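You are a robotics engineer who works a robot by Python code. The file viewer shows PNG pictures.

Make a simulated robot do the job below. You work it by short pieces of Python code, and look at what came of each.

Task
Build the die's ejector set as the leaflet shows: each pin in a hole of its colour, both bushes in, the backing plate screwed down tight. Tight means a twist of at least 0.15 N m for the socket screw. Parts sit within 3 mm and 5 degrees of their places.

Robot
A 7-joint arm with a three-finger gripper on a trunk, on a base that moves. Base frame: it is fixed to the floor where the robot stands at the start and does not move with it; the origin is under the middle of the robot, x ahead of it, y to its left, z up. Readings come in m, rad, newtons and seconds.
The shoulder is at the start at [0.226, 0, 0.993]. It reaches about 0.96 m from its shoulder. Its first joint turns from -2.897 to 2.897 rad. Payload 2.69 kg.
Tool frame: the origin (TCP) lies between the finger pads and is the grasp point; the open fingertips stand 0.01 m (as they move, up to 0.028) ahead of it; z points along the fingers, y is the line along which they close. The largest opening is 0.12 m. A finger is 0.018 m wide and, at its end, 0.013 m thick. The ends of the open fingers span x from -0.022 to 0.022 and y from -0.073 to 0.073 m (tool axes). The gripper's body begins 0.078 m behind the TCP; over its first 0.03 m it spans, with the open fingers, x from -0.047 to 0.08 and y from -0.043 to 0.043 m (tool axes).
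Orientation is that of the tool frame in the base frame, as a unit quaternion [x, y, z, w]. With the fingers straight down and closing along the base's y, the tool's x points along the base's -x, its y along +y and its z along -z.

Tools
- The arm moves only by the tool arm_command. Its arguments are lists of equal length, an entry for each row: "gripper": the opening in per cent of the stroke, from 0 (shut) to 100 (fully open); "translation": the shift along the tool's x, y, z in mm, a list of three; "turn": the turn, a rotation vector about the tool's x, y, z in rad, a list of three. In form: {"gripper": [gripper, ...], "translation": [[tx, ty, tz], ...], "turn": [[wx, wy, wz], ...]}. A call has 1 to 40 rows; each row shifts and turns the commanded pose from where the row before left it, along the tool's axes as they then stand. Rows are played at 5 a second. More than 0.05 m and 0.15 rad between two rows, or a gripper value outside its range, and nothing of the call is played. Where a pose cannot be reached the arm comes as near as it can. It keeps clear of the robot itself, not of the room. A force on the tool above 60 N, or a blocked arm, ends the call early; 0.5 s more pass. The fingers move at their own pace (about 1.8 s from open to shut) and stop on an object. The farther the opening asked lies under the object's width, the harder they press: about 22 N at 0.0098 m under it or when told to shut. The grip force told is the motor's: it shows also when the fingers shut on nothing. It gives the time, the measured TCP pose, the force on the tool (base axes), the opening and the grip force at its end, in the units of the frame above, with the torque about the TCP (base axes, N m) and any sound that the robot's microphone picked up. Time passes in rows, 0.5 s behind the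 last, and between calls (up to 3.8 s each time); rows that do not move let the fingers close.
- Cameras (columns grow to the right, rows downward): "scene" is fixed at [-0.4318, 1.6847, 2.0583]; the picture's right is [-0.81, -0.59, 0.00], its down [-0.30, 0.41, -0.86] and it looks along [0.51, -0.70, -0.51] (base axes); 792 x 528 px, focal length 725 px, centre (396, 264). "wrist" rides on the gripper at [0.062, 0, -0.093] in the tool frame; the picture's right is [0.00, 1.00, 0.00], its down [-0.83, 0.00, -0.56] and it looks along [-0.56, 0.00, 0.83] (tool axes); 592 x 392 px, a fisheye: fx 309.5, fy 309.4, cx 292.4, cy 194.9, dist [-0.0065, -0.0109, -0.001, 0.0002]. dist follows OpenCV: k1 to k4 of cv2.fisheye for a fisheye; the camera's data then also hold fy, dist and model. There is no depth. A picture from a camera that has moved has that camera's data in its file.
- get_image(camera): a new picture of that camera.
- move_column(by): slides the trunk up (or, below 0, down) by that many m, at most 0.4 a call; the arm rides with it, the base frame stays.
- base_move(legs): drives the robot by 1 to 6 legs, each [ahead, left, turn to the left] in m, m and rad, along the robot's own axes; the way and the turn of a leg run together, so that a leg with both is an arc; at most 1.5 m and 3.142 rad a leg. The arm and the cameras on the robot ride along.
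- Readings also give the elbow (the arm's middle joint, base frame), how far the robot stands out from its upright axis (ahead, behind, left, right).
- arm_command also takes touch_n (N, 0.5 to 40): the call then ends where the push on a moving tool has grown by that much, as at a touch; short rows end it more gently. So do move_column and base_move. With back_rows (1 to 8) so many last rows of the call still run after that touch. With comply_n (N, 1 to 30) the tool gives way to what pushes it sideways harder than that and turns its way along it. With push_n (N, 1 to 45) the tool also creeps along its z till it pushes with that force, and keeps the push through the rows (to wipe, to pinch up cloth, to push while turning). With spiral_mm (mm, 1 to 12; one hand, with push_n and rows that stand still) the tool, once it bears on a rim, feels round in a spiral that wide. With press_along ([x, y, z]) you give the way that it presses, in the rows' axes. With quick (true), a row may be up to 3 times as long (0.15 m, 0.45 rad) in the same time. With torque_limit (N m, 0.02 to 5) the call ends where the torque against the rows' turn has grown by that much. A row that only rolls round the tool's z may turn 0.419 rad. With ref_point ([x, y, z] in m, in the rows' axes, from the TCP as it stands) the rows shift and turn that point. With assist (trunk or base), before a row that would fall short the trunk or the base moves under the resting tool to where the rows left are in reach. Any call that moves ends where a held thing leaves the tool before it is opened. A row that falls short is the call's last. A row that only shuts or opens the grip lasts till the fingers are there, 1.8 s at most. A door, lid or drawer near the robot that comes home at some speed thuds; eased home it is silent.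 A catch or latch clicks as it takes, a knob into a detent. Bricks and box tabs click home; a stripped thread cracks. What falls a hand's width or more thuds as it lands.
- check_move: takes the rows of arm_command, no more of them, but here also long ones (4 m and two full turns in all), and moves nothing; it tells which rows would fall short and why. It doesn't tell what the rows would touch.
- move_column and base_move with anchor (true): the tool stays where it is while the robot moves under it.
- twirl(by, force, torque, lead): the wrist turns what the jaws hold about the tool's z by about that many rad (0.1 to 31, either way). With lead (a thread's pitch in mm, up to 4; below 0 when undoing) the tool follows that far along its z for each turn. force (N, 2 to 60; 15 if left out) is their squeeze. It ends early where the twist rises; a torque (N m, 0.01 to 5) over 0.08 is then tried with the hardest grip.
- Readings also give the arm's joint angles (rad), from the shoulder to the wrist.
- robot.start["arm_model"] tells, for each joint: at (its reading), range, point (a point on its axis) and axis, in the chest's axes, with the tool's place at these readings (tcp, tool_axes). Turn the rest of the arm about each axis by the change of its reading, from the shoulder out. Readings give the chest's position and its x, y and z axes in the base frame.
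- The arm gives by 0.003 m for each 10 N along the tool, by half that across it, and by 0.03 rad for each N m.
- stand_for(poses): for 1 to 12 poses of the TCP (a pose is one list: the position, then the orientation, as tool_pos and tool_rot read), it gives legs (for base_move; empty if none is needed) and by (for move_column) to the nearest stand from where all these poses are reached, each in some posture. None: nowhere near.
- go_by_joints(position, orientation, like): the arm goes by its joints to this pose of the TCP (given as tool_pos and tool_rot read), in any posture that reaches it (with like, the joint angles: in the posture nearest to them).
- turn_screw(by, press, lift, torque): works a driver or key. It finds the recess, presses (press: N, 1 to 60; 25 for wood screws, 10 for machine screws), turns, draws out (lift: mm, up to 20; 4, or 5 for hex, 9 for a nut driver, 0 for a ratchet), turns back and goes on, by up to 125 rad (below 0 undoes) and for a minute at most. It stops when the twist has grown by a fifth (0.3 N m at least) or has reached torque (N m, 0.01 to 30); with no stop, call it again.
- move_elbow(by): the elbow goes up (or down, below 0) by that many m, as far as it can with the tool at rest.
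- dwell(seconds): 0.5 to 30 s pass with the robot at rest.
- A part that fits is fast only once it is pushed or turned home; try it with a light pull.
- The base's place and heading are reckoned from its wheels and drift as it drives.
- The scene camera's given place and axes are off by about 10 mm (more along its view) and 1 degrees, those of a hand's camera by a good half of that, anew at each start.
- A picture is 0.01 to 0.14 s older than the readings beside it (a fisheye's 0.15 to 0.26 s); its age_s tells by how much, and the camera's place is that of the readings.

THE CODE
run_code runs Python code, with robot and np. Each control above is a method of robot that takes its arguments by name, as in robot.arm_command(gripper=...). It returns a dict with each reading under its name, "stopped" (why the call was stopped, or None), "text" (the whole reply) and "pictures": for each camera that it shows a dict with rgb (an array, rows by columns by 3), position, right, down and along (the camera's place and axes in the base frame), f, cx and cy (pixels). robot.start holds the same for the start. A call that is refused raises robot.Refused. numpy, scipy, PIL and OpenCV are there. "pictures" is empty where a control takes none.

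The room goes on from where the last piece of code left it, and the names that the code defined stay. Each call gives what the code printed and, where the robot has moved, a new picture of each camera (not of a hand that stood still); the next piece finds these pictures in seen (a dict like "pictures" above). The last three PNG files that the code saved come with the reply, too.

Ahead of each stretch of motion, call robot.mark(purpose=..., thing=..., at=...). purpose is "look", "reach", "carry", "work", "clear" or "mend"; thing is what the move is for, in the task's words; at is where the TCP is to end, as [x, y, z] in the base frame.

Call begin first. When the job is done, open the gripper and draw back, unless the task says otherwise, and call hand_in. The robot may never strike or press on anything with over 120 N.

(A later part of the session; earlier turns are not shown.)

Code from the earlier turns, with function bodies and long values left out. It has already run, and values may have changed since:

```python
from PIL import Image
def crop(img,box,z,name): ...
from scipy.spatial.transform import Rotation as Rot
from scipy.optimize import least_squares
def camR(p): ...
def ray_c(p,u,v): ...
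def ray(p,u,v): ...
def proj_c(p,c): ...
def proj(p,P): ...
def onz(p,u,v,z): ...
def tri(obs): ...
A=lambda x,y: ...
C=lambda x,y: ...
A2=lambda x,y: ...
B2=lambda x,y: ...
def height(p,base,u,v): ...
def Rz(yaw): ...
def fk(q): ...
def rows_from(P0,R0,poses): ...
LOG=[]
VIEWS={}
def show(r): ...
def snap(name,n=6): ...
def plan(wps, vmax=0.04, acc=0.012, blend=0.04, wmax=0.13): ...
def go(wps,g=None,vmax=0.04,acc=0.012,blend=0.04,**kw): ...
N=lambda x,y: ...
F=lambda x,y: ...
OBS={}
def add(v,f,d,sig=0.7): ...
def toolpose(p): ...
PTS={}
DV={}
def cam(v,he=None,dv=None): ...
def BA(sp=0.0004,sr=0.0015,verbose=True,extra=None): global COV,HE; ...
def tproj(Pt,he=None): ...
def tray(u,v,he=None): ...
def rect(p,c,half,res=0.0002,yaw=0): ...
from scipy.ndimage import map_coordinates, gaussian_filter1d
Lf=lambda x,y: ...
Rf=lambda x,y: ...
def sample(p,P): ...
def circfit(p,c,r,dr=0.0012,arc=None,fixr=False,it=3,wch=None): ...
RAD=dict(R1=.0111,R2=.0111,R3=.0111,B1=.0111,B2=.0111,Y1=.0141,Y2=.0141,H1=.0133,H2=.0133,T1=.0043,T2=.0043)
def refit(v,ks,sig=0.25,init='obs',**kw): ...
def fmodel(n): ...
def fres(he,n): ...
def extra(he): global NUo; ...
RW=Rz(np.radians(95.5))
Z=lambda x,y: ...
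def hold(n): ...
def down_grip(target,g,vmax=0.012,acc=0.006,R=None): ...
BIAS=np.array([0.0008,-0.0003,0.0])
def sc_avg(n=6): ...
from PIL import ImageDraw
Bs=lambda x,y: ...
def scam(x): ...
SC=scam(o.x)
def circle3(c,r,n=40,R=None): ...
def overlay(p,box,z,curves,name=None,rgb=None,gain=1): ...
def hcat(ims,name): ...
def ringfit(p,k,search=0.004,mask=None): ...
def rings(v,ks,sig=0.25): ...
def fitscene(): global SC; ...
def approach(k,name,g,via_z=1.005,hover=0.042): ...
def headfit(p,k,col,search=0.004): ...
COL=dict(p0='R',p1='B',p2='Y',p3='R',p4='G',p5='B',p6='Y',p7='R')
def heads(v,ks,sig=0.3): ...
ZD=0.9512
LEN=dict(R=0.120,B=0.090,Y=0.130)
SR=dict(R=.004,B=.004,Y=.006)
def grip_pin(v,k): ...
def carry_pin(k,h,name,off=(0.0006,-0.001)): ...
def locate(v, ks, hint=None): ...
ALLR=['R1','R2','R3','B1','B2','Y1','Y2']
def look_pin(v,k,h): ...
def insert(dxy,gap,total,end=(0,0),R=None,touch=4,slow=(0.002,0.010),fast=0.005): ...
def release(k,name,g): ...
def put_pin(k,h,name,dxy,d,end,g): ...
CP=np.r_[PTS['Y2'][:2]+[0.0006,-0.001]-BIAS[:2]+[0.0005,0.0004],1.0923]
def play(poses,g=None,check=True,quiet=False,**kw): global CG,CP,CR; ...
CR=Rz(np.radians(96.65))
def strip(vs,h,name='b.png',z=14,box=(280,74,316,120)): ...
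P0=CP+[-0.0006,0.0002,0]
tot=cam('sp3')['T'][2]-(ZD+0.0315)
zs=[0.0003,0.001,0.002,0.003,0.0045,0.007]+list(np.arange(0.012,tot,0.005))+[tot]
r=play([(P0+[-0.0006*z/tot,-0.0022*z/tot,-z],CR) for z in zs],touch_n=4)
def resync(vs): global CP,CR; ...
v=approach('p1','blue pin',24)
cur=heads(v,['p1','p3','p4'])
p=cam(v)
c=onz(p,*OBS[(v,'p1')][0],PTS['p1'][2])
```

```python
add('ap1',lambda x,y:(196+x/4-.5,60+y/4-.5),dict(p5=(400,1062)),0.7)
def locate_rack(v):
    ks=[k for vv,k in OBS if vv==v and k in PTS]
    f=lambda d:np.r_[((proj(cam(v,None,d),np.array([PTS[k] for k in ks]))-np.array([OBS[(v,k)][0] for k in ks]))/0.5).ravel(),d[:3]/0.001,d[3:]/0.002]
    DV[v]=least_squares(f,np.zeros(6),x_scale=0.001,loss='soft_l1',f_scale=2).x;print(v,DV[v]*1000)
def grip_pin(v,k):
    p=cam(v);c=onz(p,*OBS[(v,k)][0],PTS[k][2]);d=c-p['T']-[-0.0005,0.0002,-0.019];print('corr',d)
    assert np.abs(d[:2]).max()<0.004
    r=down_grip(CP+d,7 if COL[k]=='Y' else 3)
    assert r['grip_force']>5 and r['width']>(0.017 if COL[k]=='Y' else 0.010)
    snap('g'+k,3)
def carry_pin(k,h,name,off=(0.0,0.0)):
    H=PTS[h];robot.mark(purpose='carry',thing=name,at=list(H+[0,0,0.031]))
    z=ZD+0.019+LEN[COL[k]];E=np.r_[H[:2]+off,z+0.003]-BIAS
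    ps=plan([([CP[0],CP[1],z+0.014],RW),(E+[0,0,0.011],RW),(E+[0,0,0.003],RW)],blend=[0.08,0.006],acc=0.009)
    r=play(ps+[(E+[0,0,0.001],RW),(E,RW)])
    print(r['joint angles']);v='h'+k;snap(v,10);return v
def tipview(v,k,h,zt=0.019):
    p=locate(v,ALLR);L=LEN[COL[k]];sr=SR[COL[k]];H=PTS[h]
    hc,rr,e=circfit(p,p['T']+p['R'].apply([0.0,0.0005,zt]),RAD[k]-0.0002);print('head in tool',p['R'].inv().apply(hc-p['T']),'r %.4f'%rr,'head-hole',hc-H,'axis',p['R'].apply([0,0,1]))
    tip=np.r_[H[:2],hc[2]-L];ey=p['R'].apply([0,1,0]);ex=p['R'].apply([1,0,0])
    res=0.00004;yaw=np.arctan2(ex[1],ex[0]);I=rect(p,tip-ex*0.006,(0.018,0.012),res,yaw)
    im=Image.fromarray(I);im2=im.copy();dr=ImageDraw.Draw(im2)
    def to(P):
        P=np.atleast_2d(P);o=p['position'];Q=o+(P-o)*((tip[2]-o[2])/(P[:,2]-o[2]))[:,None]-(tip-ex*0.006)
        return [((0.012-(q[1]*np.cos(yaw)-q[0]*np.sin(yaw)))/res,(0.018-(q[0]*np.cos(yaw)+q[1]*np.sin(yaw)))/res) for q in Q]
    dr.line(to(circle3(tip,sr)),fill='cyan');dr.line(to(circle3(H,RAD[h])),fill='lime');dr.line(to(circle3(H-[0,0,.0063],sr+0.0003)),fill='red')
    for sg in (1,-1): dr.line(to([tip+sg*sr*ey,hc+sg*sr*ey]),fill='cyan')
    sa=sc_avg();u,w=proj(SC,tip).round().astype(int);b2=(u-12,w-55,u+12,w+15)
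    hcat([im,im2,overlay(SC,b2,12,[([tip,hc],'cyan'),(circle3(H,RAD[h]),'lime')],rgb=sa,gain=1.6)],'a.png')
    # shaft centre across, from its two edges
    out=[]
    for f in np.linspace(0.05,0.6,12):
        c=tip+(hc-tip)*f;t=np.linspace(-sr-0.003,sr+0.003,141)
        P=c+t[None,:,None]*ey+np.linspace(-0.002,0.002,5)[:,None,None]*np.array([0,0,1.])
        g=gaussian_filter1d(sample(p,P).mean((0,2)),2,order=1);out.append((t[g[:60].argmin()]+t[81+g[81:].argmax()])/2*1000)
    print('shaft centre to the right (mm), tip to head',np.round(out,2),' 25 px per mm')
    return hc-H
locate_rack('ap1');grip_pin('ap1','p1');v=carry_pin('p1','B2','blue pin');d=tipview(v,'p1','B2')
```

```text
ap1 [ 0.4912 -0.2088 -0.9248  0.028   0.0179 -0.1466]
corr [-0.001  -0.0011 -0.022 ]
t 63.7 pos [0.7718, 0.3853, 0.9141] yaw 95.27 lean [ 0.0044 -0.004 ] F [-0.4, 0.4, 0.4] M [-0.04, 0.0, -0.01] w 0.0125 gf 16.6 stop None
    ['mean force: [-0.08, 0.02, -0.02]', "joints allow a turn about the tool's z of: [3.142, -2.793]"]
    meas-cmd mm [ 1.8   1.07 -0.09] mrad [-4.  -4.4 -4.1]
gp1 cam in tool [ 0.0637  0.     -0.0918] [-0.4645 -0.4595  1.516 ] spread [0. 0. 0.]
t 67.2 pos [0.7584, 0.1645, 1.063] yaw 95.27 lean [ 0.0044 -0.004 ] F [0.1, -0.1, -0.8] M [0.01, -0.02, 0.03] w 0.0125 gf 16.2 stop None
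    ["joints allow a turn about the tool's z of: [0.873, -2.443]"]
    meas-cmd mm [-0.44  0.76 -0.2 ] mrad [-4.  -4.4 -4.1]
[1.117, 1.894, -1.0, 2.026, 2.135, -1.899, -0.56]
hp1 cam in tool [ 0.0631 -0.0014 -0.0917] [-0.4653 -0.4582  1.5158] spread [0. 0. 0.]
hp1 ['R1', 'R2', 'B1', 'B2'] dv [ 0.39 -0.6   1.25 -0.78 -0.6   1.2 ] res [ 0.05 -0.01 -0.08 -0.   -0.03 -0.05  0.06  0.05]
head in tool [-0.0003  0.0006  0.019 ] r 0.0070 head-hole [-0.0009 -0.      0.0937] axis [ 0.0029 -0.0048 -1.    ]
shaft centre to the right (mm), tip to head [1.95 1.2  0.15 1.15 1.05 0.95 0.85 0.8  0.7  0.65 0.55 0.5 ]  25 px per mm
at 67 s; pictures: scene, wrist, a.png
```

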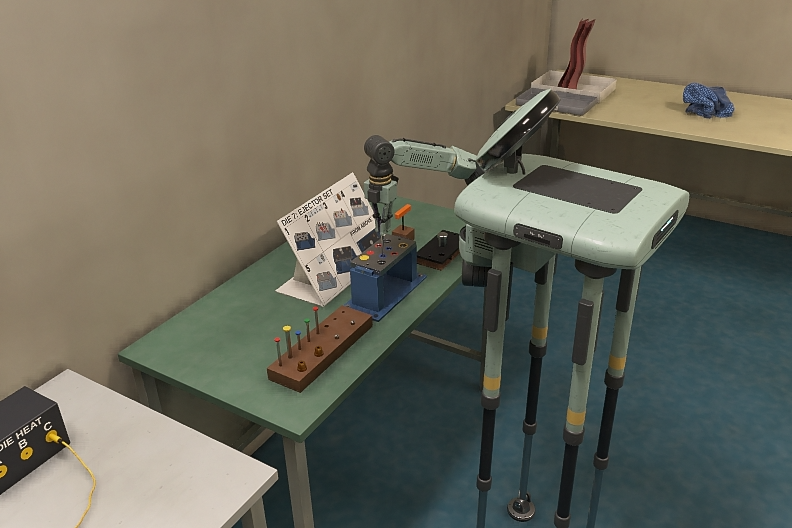

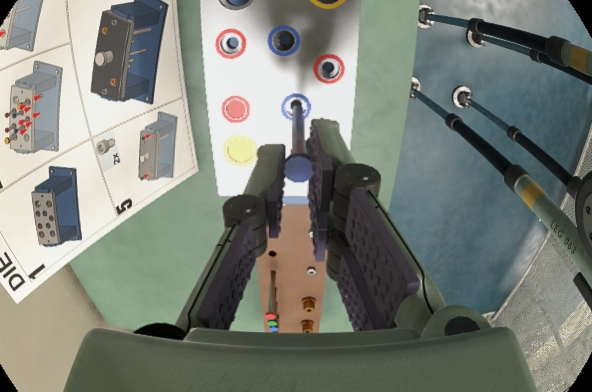

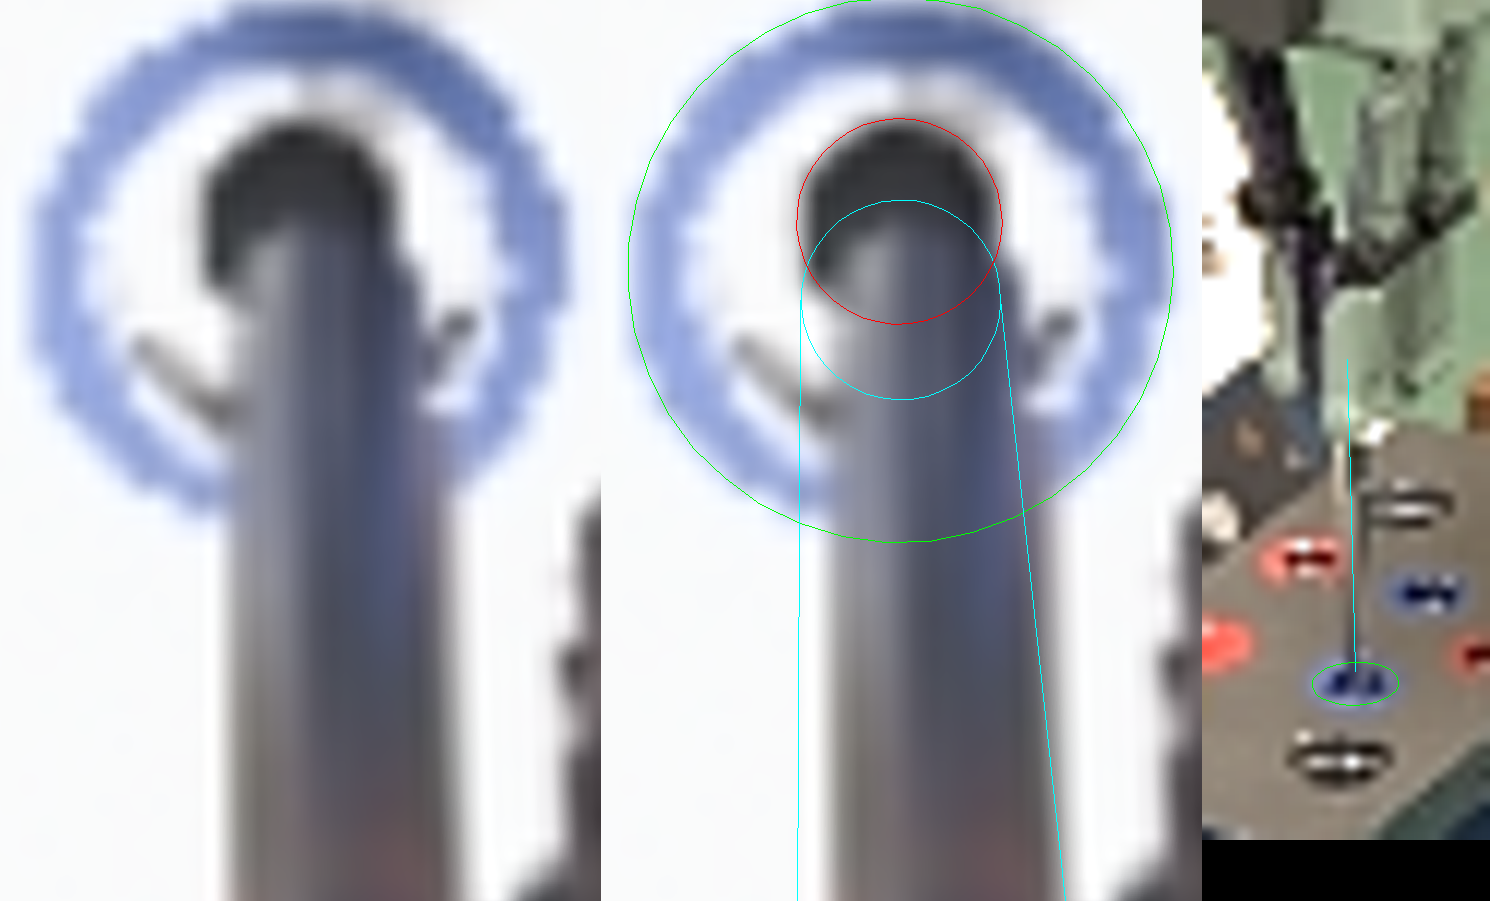

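```python
def tip_in_tool(v,h,err,dz):
    p=cam(v);return p['R'].inv().apply(PTS[h]+np.r_[err,dz]-p['T'])
def nudge(v,Q,h,dxyz):
    dxyz=np.array(dxyz);play([(CP+dxyz*[0.7,0.7,0.5],CR),(CP+dxyz,CR)]);snap(v,10);p=locate(v,ALLR)
    e=p['T']+p['R'].apply(Q)-PTS[h];print('tip-hole mm',np.round(e*1000,2));return e
Q=tip_in_tool('hp1','B2',[-0.00135,-0.0001],d[2]-0.09)
e=nudge('np1',Q,'B2',[0.0008,0.0001,-0.006]);d=tipview('np1','p1','B2')
```

```text
t 67.9 pos [0.7601, 0.1644, 1.0577] yaw 95.27 lean [ 0.0016 -0.0042] F [1.0, 0.3, -0.4] M [-0.01, -0.01, 0.01] w 0.0125 gf 15.9 stop None
    ["joints allow a turn about the tool's z of: [0.873, -2.443]"]
    meas-cmd mm [0.46 0.56 0.5 ] mrad [-4.2 -1.6 -4.1]
np1 cam in tool [ 0.0617 -0.0013 -0.0935] [-0.4633 -0.4609  1.5165] spread [0. 0. 0.]
np1 ['R1', 'R2', 'B1', 'B2'] dv [-0.11 -0.51  1.15 -0.86 -0.27  1.5 ] res [ 0.08 -0.04 -0.12  0.01  0.01  0.02  0.04  0.01]
tip-hole mm [-0.32  0.63 -0.74]
np1 ['R1', 'R2', 'B1', 'B2'] dv [-0.11 -0.51  1.15 -0.86 -0.27  1.5 ] res [ 0.08 -0.04 -0.12  0.01  0.01  0.02  0.04  0.01]
head in tool [-0.0003  0.0006  0.019 ] r 0.0070 head-hole [0.0003 0.0007 0.0893] axis [ 0.001  -0.0047 -1.    ]
shaft centre to the right (mm), tip to head [ 0.35 -1.6  -0.1  -0.   -1.45  0.1   0.15  0.1   0.1   0.05  0.05  0.  ]  25 px per mm
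at 68 s; pictures: scene, wrist, a.png
```

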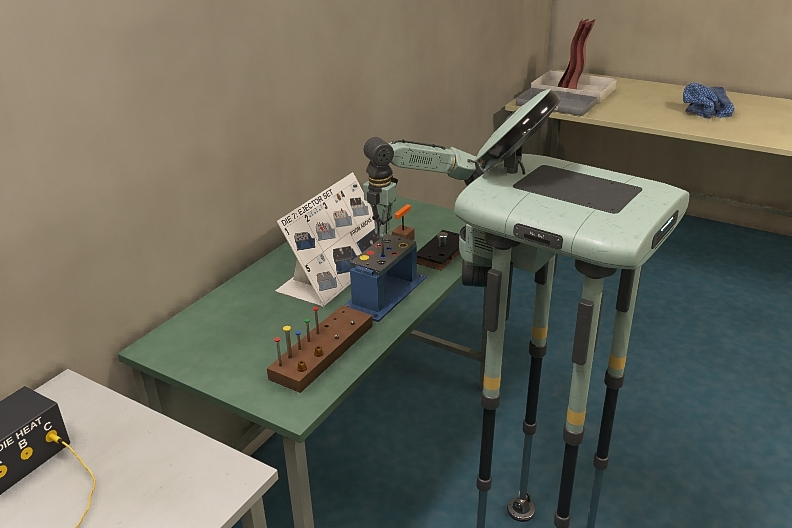

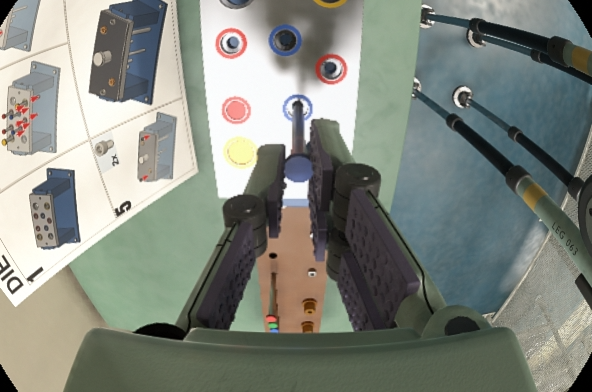

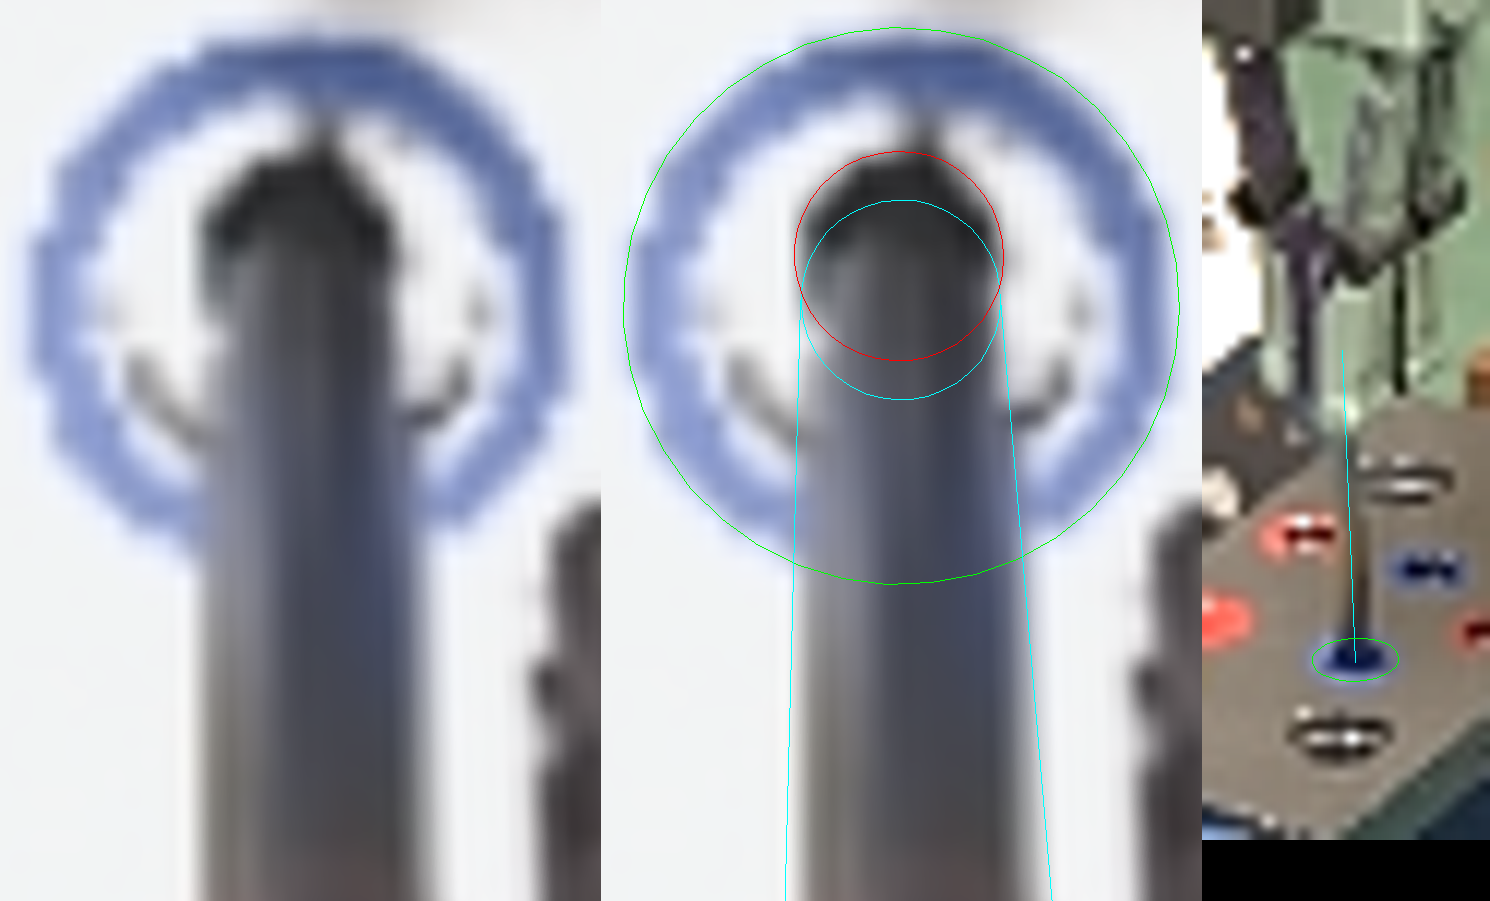

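```python
def sink(v,dxy,depth,end=(0,0),touch=4,zend=0.0312):
    # depth: how far the tip is above the die's top now
    P0=CP+np.r_[dxy,0];tot=cam(v)['T'][2]-(ZD+zend);z=0;zs=[]
    while z<tot-1e-6:
        z=min(tot,z+(0.002 if z-depth<0.008 else 0.005));zs.append(z)
    return play([(P0+np.r_[np.array(end)*np.clip((z-depth-0.01)/(tot-depth-0.01),0,1),-z],CR) for z in zs],touch_n=touch)
r=sink('np1',[0.0002,-0.0004],e[2],end=[-0.0004,0])
if r['stopped']: snap('stop');tipview('stop','p1','B2')
else:
    release('p1','blue pin',24);print('TCP-hole',cam('op1')['T']-PTS['B2'])
    v=approach('p3','red pin',24)
    BA(sp=0.001,sr=0.003,extra=extra,verbose=False)
    step=(PTS['p4']-PTS['p0'])/4
    for i,k,z in ((5,'p5',PTS['p1'][2]),(6,'p6',PTS['p2'][2]),(7,'p7',PTS['p0'][2])): PTS[k]=np.r_[(PTS['p0']+step*i)[:2],z]
    cur=heads(v,['p3','p4','p5','p6','p7']);overlay(cam(v),(196,60,396,340),4,cur,'a.png');locate_rack(v)
    p=cam(v);c=onz(p,*OBS[(v,'p3')][0],PTS['p3'][2]);print('head-TCP',c-p['T'],{k:PTS[k] for k in COL},PTS['R1'])
```

```text
t 71.9 pos [0.7594, 0.1644, 0.9806] yaw 95.27 lean [ 0.0044 -0.004 ] F [0.6, -0.1, 0.5] M [-0.01, 0.0, -0.01] w 0.0125 gf 15.9 stop None
    ["joints allow a turn about the tool's z of: [1.222, -2.443]"]
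    meas-cmd mm [-0.04  0.96  0.39] mrad [-4.  -4.4 -4.1]
t 72.7 pos [0.7604, 0.1639, 0.9818] yaw 95.19 lean [ 0.003  -0.0027] F [1.5, 0.4, 3.2] M [0.01, 0.03, -0.01] w 0.0282 gf 0.1 stop None
    ['mean force: [0.84, -0.23, 1.45]', "joints allow a turn about the tool's z of: [1.222, -2.443]"]
    meas-cmd mm [0.96 0.46 1.59] mrad [-2.7 -3.  -5.4]
op1 cam in tool [ 0.063   0.0001 -0.0922] [-0.4633 -0.4609  1.5145] spread [0. 0. 0.]
op1 ['R1', 'R2', 'B1'] dv [ 0.98  0.34 -0.31  0.17 -0.42  1.51] res [-0.01 -0.02  0.01  0.04 -0.02 -0.02]
true-cmd [0.0018 0.0002 0.0012]
TCP-hole [0.0016 0.0002 0.0302]
t 75.9 pos [0.765, 0.47, 0.9634] yaw 95.27 lean [ 0.0044 -0.004 ] F [-0.4, -0.8, 0.7] M [-0.02, 0.0, -0.01] w 0.0287 gf 0.0 stop None
    ["joints allow a turn about the tool's z of: [3.142, -2.967]"]
    meas-cmd mm [ 1.75  0.04 -1.88] mrad [-4.  -4.4 -4.1]
ap3 cam in tool [ 0.0633 -0.0012 -0.0929] [-0.4648 -0.4576  1.517 ] spread [0. 0. 0.]
HE [  9.3589  -2.2332 -13.9656   1.307  -10.9535  -1.3044] sd [0.3682 0.3495 0.5877 1.9276 2.6304 1.7288] cost 26.781860262001835
ap3 p3 [-0.31 -2.46] r 7.10 e 0.19 m 0.82
ap3 p4 [-0.22 -2.59] r 7.11 e 0.13 m 0.94
ap3 p5 [-0.15 -2.82] r 7.02 e 0.16 m 0.93
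ap3 p6 [-0.05 -3.17] r 10.26 e 0.22 m 0.84
ap3 p7 [-0.11 -2.51] r 7.20 e 0.23 m 0.85
ap3 [ 0.2815  2.1279  0.591   0.0743 -0.0669  0.4195]
head-TCP [-0.0027 -0.0023 -0.04  ] {'p0': array([0.7748, 0.3429, 0.9246]), 'p1': array([0.7709, 0.3848, 0.8946]), 'p2': array([0.767 , 0.4265, 0.935 ]), 'p3': array([0.7631, 0.4692, 0.9242]), 'p4': array([0.7592, 0.5111, 0.9096]), 'p5': array([0.7553, 0.5531, 0.8946]), 'p6': array([0.7514, 0.5952, 0.935 ]), 'p7': array([0.7475, 0.6372, 0.9246])} [0.7395 0.1315 0.9513]
at 76 s; pictures: scene, wrist, c.png, a.png
```

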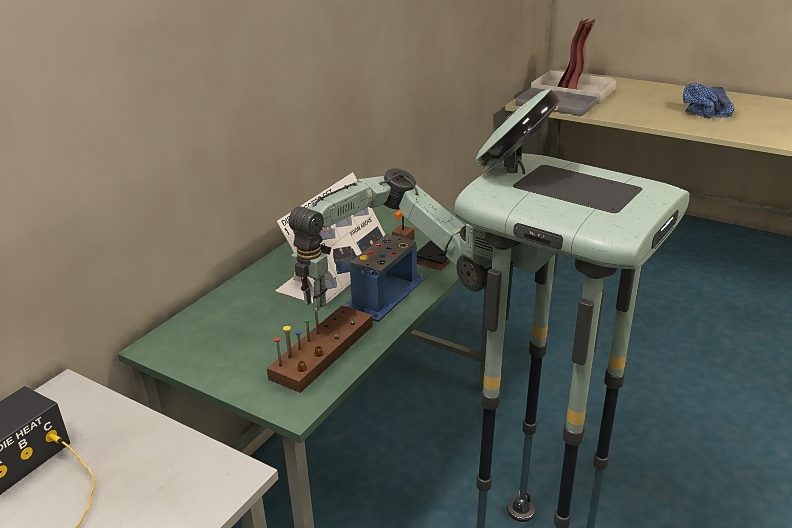

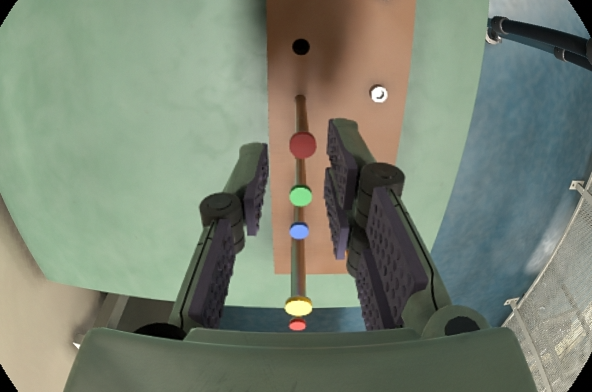

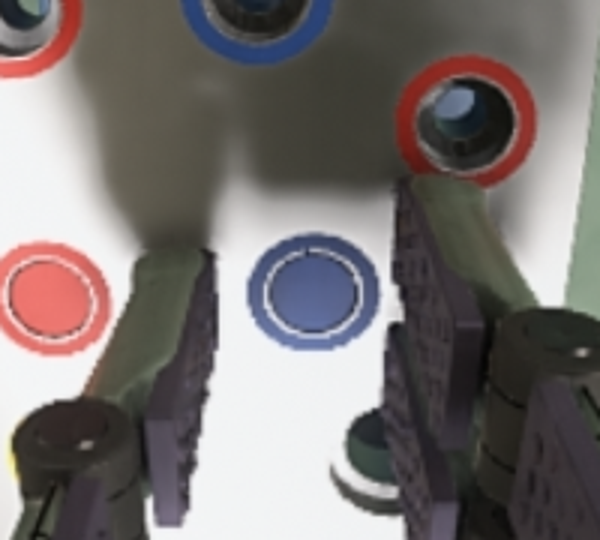

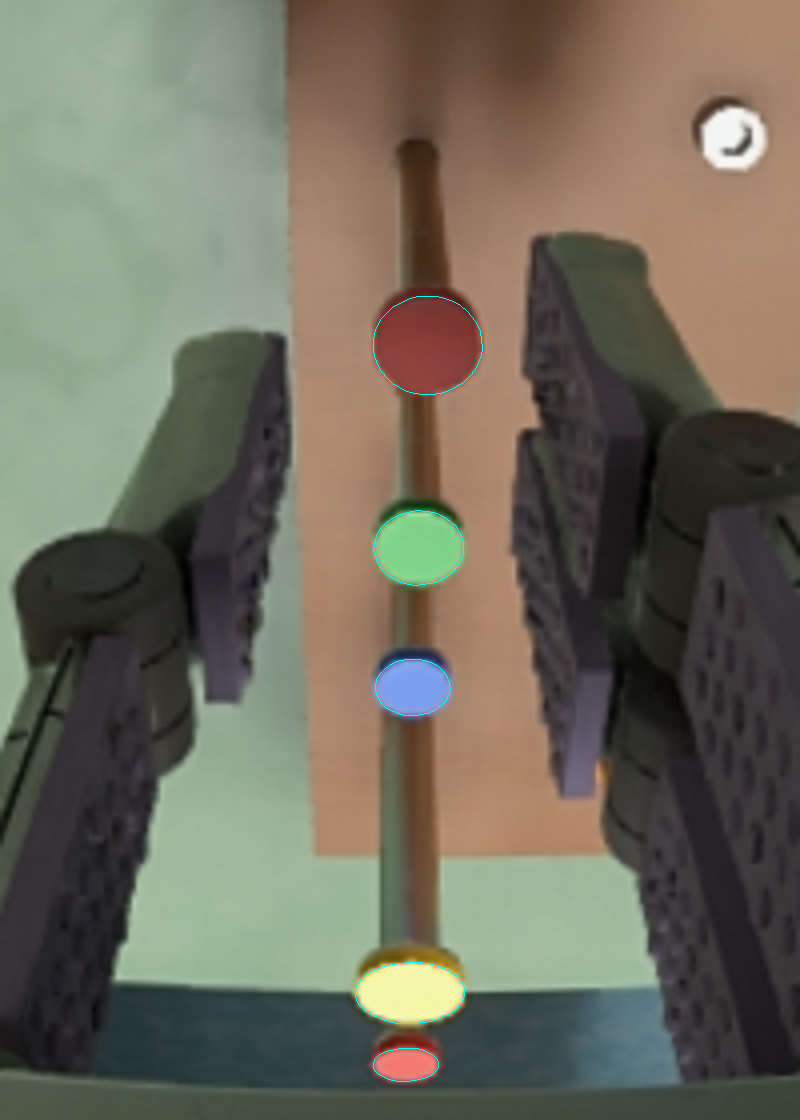

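```python
sink.__defaults__=((0,0),4,0.0335)
CR=Rot.concatenate([toolpose(VIEWS[v])[1] for v in ('ap1','gp1','hp1','np1','ap3')]).mean();print(CR.apply([0,0,1]))
def grip_pin(v,k):
    p=cam(v);c=onz(p,*OBS[(v,k)][0],PTS[k][2]);d=c-p['T']-[-0.0005,0.0002,-0.019];print('corr',d)
    assert np.abs(d[:2]).max()<0.004
    r=down_grip(CP+d,7 if COL[k]=='Y' else 3,R=RW)
    assert r['grip_force']>5 and r['width']>(0.017 if COL[k]=='Y' else 0.010)
    snap('g'+k,3)
grip_pin('ap3','p3');v=carry_pin('p3','R1','red pin',off=(0.0005,-0.0003));d=tipview(v,'p3','R1')
```

```text
[ 0.0007 -0.0038 -1.    ]
corr [-0.0022 -0.0025 -0.021 ]
t 77.6 pos [0.7632, 0.468, 0.9433] yaw 95.75 lean [ 0.003  -0.0027] F [-0.4, 0.3, -1.1] M [0.0, 0.01, 0.02] w 0.0123 gf 18.6 stop None
    ['mean force: [-0.01, -0.01, -0.3]', "joints allow a turn about the tool's z of: [3.142, -2.967]"]
    meas-cmd mm [ 2.19  0.51 -1.02] mrad [-2.7 -3.   4.4]
gp3 cam in tool [ 0.0627 -0.0003 -0.0925] [-0.4609 -0.4605  1.5185] spread [0. 0. 0.]
t 81.7 pos [0.7407, 0.1329, 1.0913] yaw 95.75 lean [ 0.003  -0.0027] F [1.2, 0.4, -0.5] M [0.01, 0.0, 0.0] w 0.0123 gf 19.0 stop None
    ["joints allow a turn about the tool's z of: [0.524, -2.269]"]
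    meas-cmd mm [ 1.46  1.41 -1.9 ] mrad [-2.7 -3.   4.4]
[1.218, 1.923, -0.929, 2.005, 2.197, -1.944, -0.641]
hp3 cam in tool [ 0.0622 -0.0015 -0.0929] [-0.4617 -0.4612  1.5182] spread [0. 0. 0.]
hp3 ['R1', 'R2', 'B1', 'Y1'] dv [ 0.51 -1.13  0.48 -1.21 -0.85  2.51] res [ 0.13  0.05 -0.06  0.02  0.07 -0.03 -0.14 -0.07]
head in tool [-0.001   0.0006  0.019 ] r 0.0070 head-hole [0.0018 0.001  0.1217] axis [ 0.0034 -0.004  -1.    ]
shaft centre to the right (mm), tip to head [-2.45 -1.95 -0.75 -2.1  -1.55 -1.4  -1.2  -1.15 -1.1  -1.1  -1.   -0.9 ]  25 px per mm
at 82 s; pictures: scene, wrist, a.png
```

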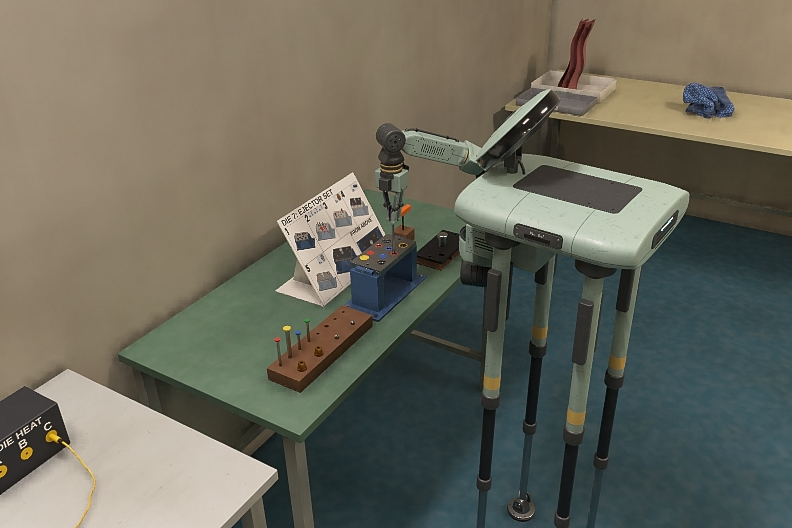

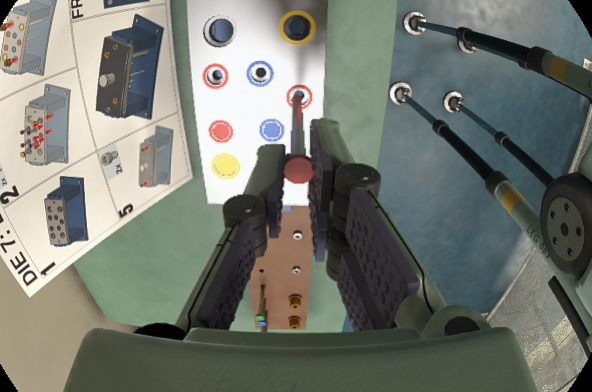

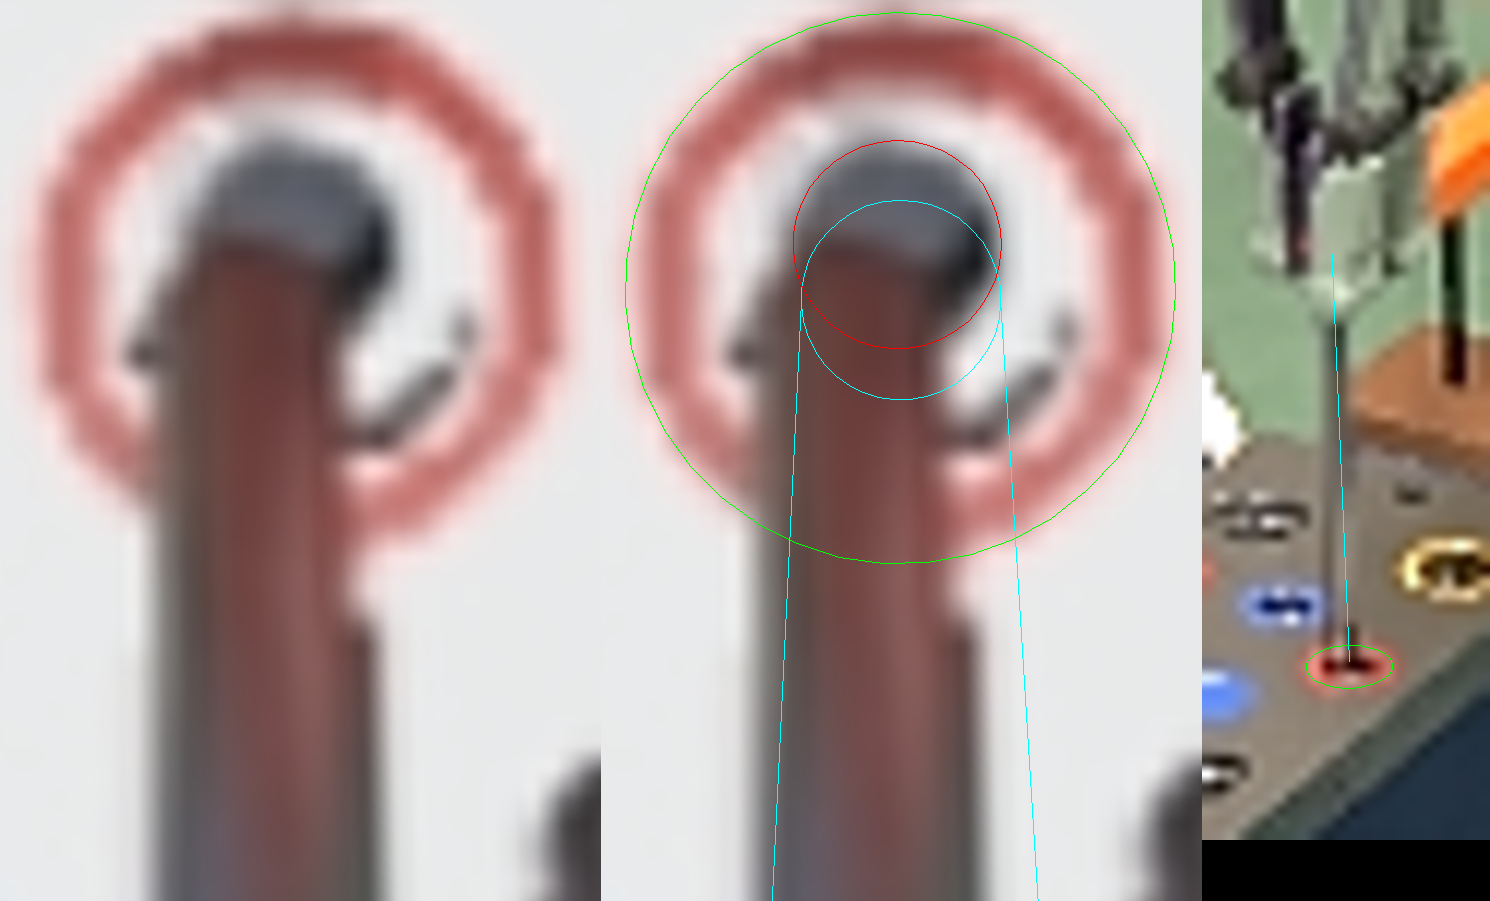

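```python
def finish_pin(k,h,name,err,d,g,gain=0.85):
    err=np.array(err);Q=tip_in_tool('h'+k,h,err,d[2]-LEN[COL[k]])
    e=nudge('n'+k,Q,h,np.r_[-err*gain,-(d[2]-LEN[COL[k]])-0.002]);dn=tipview('n'+k,k,h)
    if np.linalg.norm(e[:2])>0.0009: print('not aligned');return False
    r=sink('n'+k,-e[:2]*0.8,e[2],end=-(dn[:2]-e[:2])+[-0.0005,0])
    if r['stopped']: snap('stop');tipview('stop',k,h);return False
    release(k,name,g);print('TCP-hole',cam('o'+k)['T']-PTS[h]);return True
def next_pin(k,name,g,others):
    v=approach(k,name,g)
    cur=heads(v,[k]+others);overlay(cam(v),(196,0,396,280),3,cur,'b.png');locate_rack(v)
    p=cam(v);c=onz(p,*OBS[(v,k)][0],PTS[k][2]);print('head-TCP',c-p['T'])
if finish_pin('p3','R1','red pin',[0.002,0.0012],d,24):
    BIAS=np.array([0.002,0.0008,-0.001]);next_pin('p6','yellow pin',30,['p5','p7'])
```

```text
t 82.4 pos [0.7393, 0.1316, 1.0889] yaw 95.75 lean [ 0.003  -0.0027] F [0.9, -0.3, -0.6] M [-0.02, 0.02, 0.01] w 0.0123 gf 19.1 stop None
    ["joints allow a turn about the tool's z of: [0.524, -2.269]"]
    meas-cmd mm [ 1.76  1.13 -0.65] mrad [-2.7 -3.   4.4]
np3 cam in tool [ 0.0624 -0.0009 -0.0919] [-0.4614 -0.4591  1.5161] spread [0. 0. 0.]
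np3 ['R1', 'R2', 'B1', 'Y1'] dv [ 1.34  0.32  1.3   0.42 -1.3   0.51] res [ 0.13  0.12 -0.03 -0.1  -0.05  0.08 -0.08 -0.08]
tip-hole mm [ 1.08  1.31 -0.47]
np3 ['R1', 'R2', 'B1', 'Y1'] dv [ 1.34  0.32  1.3   0.42 -1.3   0.51] res [ 0.13  0.12 -0.03 -0.1  -0.05  0.08 -0.08 -0.08]
head in tool [-0.001   0.0006  0.019 ] r 0.0070 head-hole [0.0009 0.001  0.1195] axis [ 0.0036 -0.0031 -1.    ]
shaft centre to the right (mm), tip to head [-1.15 -1.65 -0.15 -2.1  -0.75 -0.85 -0.6  -0.65 -0.6  -0.6  -0.6  -0.55]  25 px per mm
not aligned
at 82 s; pictures: scene, wrist, a.png
```

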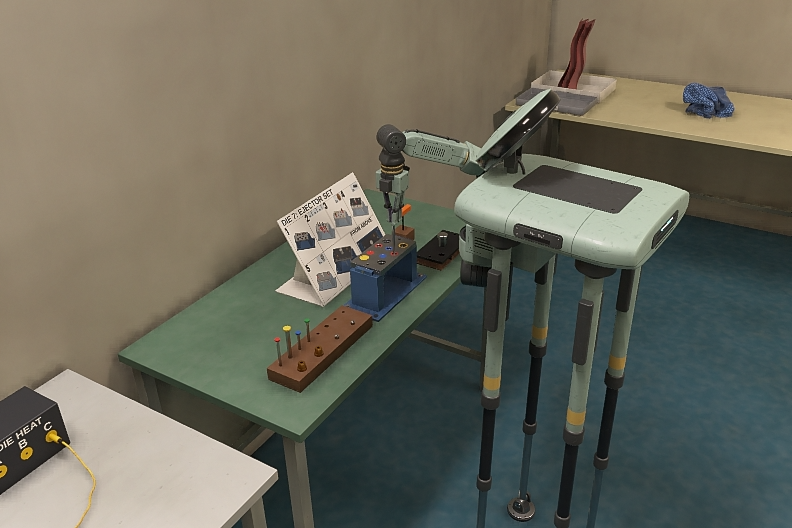

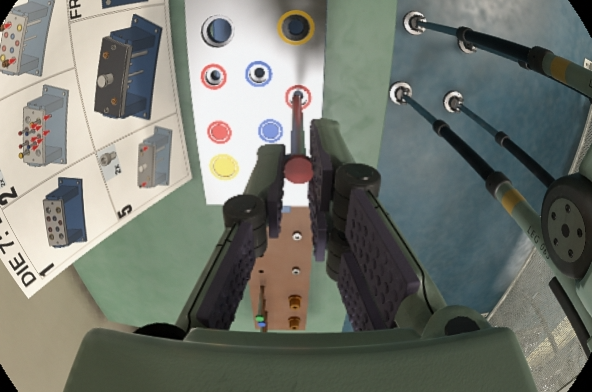

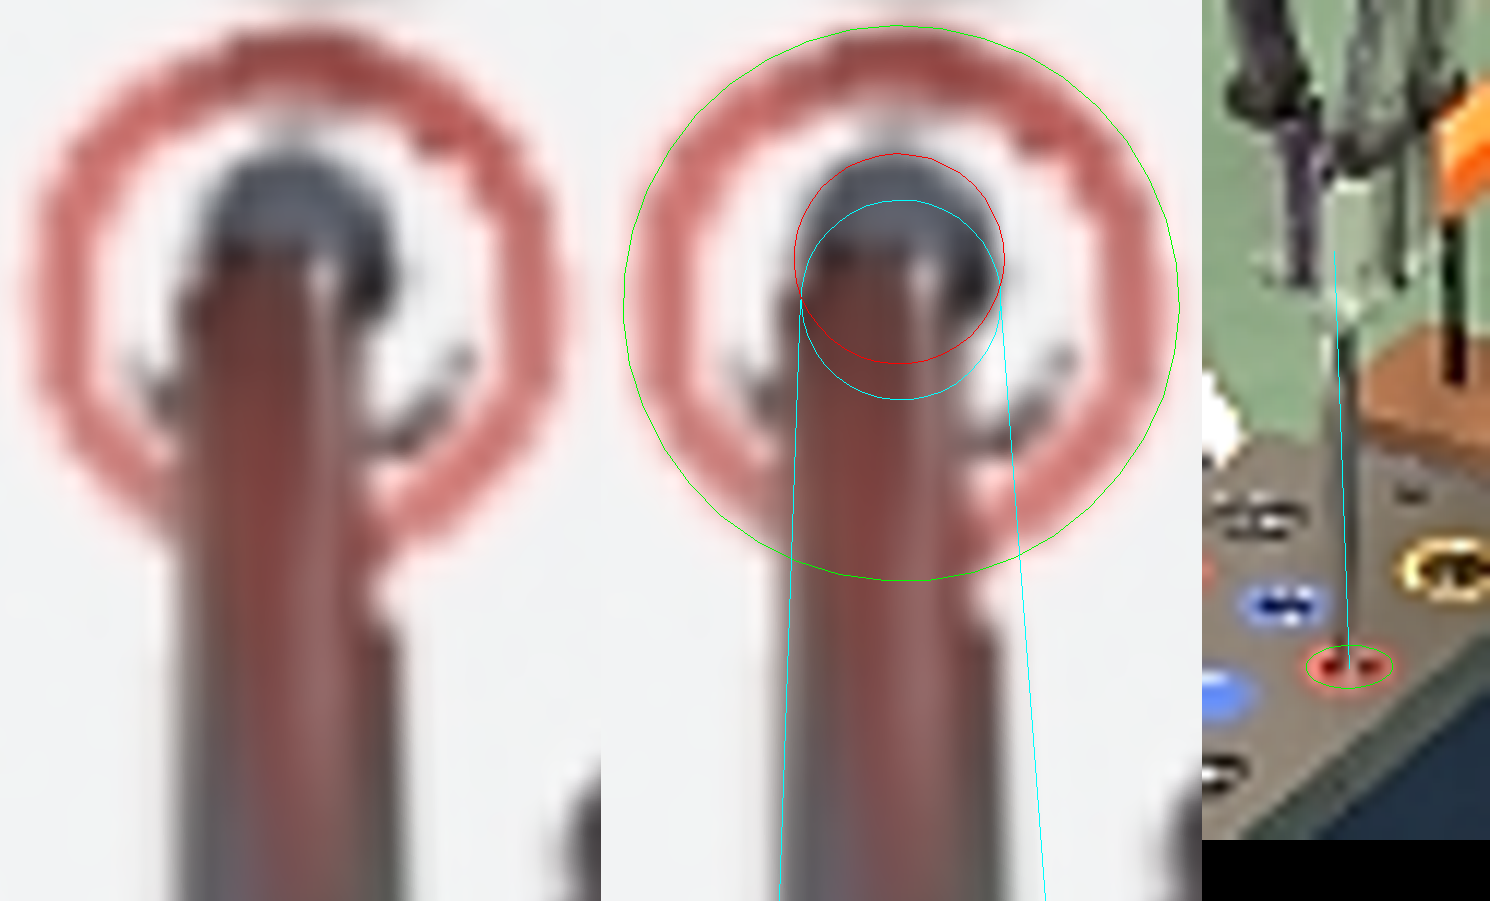

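```python
def align_sink(k,h,name,Q,e,g,steps):
    for i,zt_ in enumerate(steps):
        v='n%s_%d'%(k,len(VIEWS));e=nudge(v,Q,h,np.r_[-e[:2]*0.9,min(-0.0005,zt_-e[2])])
        if np.linalg.norm(e[:2])<0.0008: break
    dn=tipview(v,k,h)
    if np.linalg.norm(e[:2])>0.001: print('not aligned');return False
    r=sink(v,-e[:2]*0.8,e[2],end=-(dn[:2]-e[:2])+[-0.0005,0])
    if r['stopped']: snap('stop');tipview('stop',k,h);return False
    release(k,name,g);print('TCP-hole',cam('o'+k)['T']-PTS[h]);return True
Q=tip_in_tool('hp3','R1',[0.002,0.0012],d[2]-0.12)
if align_sink('p3','R1','red pin',Q,np.array([0.0011,0.0013,-0.0005]),24,[-0.003]):
    BIAS=np.array([0.002,0.0008,-0.001]);next_pin('p6','yellow pin',30,['p5','p7'])
```

```text
t 83.0 pos [0.7382, 0.129, 1.086] yaw 95.84 lean [ 0.003  -0.0027] F [0.4, -0.1, -0.6] M [-0.01, -0.02, 0.03] w 0.0123 gf 18.4 stop None
    ["joints allow a turn about the tool's z of: [0.524, -2.269]"]
    meas-cmd mm [ 1.65 -0.3  -1.05] mrad [-2.7 -3.   5.9]
np3_28 cam in tool [ 0.0622 -0.0011 -0.0938] [-0.4625 -0.4593  1.5171] spread [0. 0. 0.]
np3_28 ['R1', 'R2', 'B1', 'Y1'] dv [ 1.19  0.23 -0.01  0.3  -0.89  0.24] res [ 0.04  0.04  0.02 -0.09 -0.01  0.06 -0.08 -0.01]
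tip-hole mm [-0.25 -1.22 -3.7 ]
np3_28 ['R1', 'R2', 'B1', 'Y1'] dv [ 1.19  0.23 -0.01  0.3  -0.89  0.24] res [ 0.04  0.04  0.02 -0.09 -0.01  0.06 -0.08 -0.01]
head in tool [-0.001   0.0006  0.019 ] r 0.0071 head-hole [-0.0003 -0.0015  0.1163] axis [ 0.0028 -0.0029 -1.    ]
shaft centre to the right (mm), tip to head [ 0.3   0.3  -0.95 -0.55  0.75  0.5   0.45  0.35  0.3   0.2   0.15  0.15]  25 px per mm
not aligned
at 83 s; pictures: scene, wrist, a.png
```

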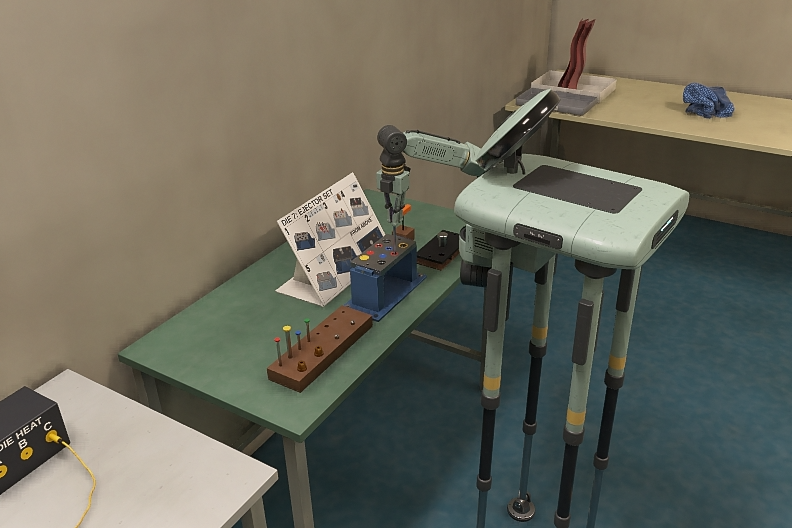

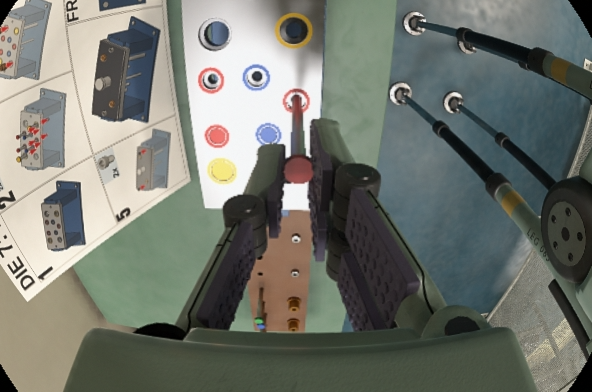

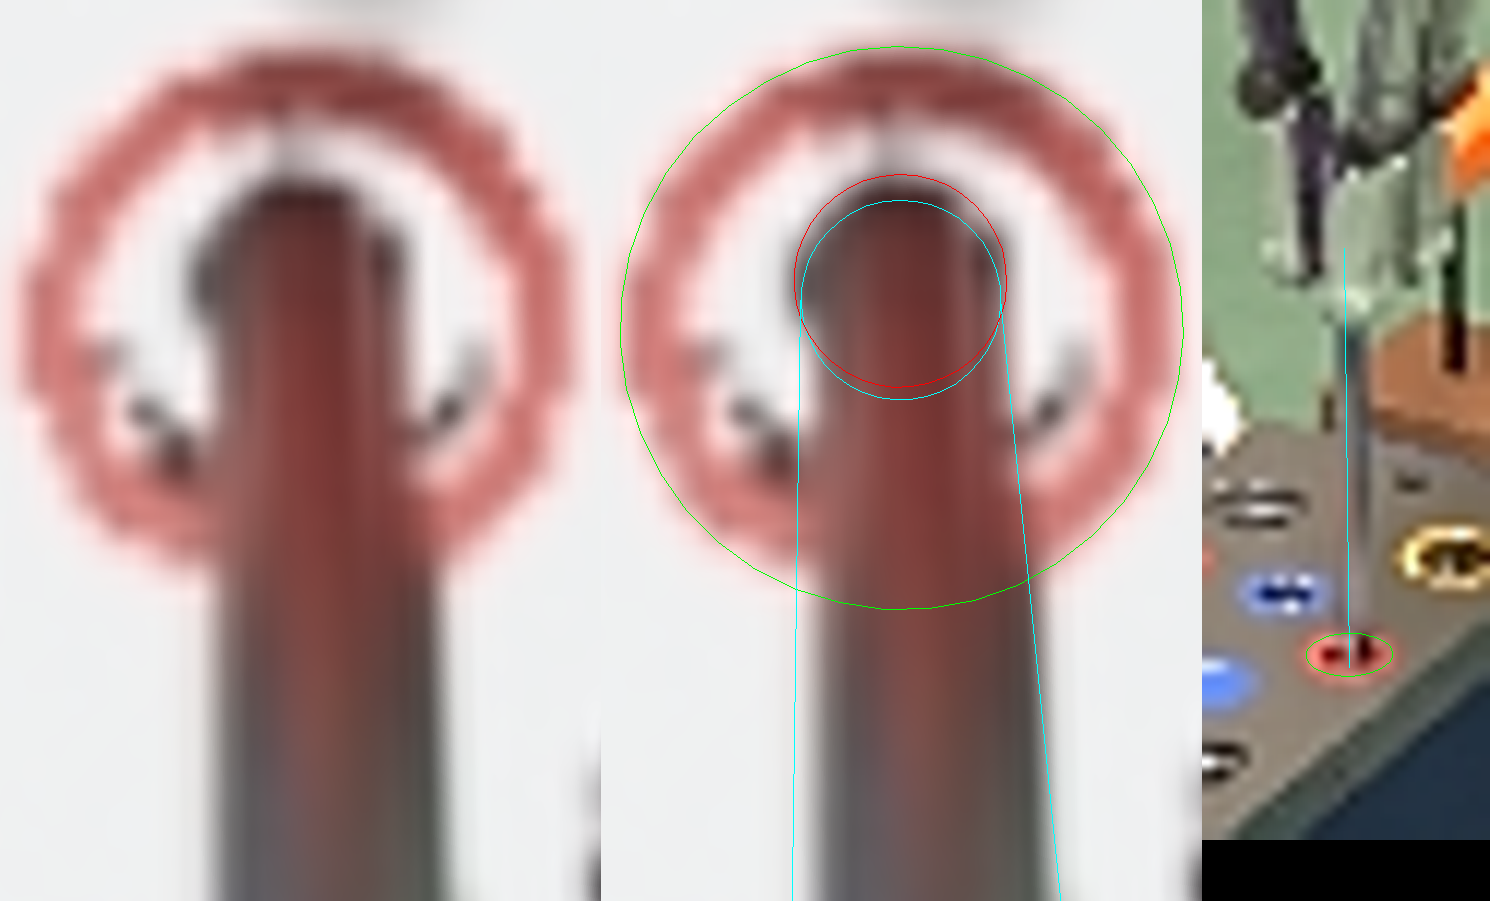

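```python
for v in ['hp2','stop2','sp','sp2','sp3','hp1','np1','hp3','np3','np3_28']:
    p=cam(v);print(v,VIEWS[v]['q'],np.round(p['T']*1000,1),np.round(VIEWS[v]['tp']*1000,1),np.round(toolpose(VIEWS[v])[0]*1000,1))
snap('chk',10);p=locate('chk',ALLR);print(p['T'])
for r in LOG[-3:]: print(r['elbow'],r['chest position'],r['trunk travel left (down, up)'],r['robot x, y, heading'])
```

```text
hp2 [ 0.911  1.943 -1.004  1.799  2.105 -1.988 -0.546] [ 800.2  203.3 1109.5] [ 799.4  201.5 1109.4] [ 799.7  201.4 1108.7]
stop2 [ 0.949  1.972 -1.054  1.84   2.126 -1.913 -0.565] [ 799.5  203.7 1092.9] [ 799.   203.9 1093.5] [ 798.6  204.5 1092.8]
sp [ 0.911  1.906 -1.023  1.843  2.084 -1.965 -0.552] [ 800.1  204.9 1088.7] [ 800.2  204.  1088.3] [ 800.7  205.2 1088.8]
sp2 [ 0.944  1.967 -1.058  1.833  2.122 -1.913 -0.576] [ 802.1  203.9 1089.7] [ 802.   205.4 1091.2] [ 803.5  203.5 1091. ]
sp3 [ 0.941  1.967 -1.059  1.833  2.121 -1.911 -0.572] [ 802.1  205.3 1090.2] [ 800.9  206.2 1090.9] [ 802.3  206.4 1090.3]
hp1 [ 1.117  1.894 -1.     2.026  2.135 -1.899 -0.56 ] [ 759.3  163.3 1063.9] [ 758.4  164.5 1063. ] [ 759.5  163.4 1062.3]
np1 [ 1.114  1.887 -1.011  2.033  2.126 -1.89  -0.559] [ 760.6  164.  1059.4] [ 760.1  164.4 1057.7] [ 761.2  164.7 1058.8]
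hp3 [ 1.218  1.923 -0.929  2.005  2.197 -1.944 -0.641] [ 742.   131.6 1092. ] [ 740.7  132.9 1091.3] [ 742.3  132.6 1091.7]
np3 [ 1.223  1.915 -0.93   2.018  2.194 -1.943 -0.639] [ 741.1  131.6 1089.9] [ 739.3  131.6 1088.9] [ 740.1  131.  1088.2]
np3_28 [ 1.23   1.909 -0.929  2.025  2.192 -1.943 -0.639] [ 739.8  129.1 1086.6] [ 738.2  129.  1086. ] [ 739.1  128.6 1087.3]
chk cam in tool [ 0.0622 -0.0011 -0.0938] [-0.4625 -0.4593  1.5171] spread [0. 0. 0.]
chk ['R1', 'R2', 'B1', 'Y1'] dv [ 1.17  0.23  0.02  0.3  -0.85  0.11] res [ 0.05  0.04  0.02 -0.1  -0.03  0.05 -0.08  0.  ]
[0.7398 0.1291 1.0867]
[0.5477, -0.1324, 1.1746] [0.3062, 0.1658, 1.0333] [-0.61, 0.003] [0.179, 0.164, 0.003]
[0.5464, -0.133, 1.175] [0.3062, 0.1658, 1.0333] [-0.61, 0.003] [0.179, 0.164, 0.003]
[0.5468, -0.1363, 1.1702] [0.3062, 0.1659, 1.0333] [-0.61, 0.003] [0.179, 0.164, 0.003]
at 83 s; pictures: none, as the robot has not moved
```

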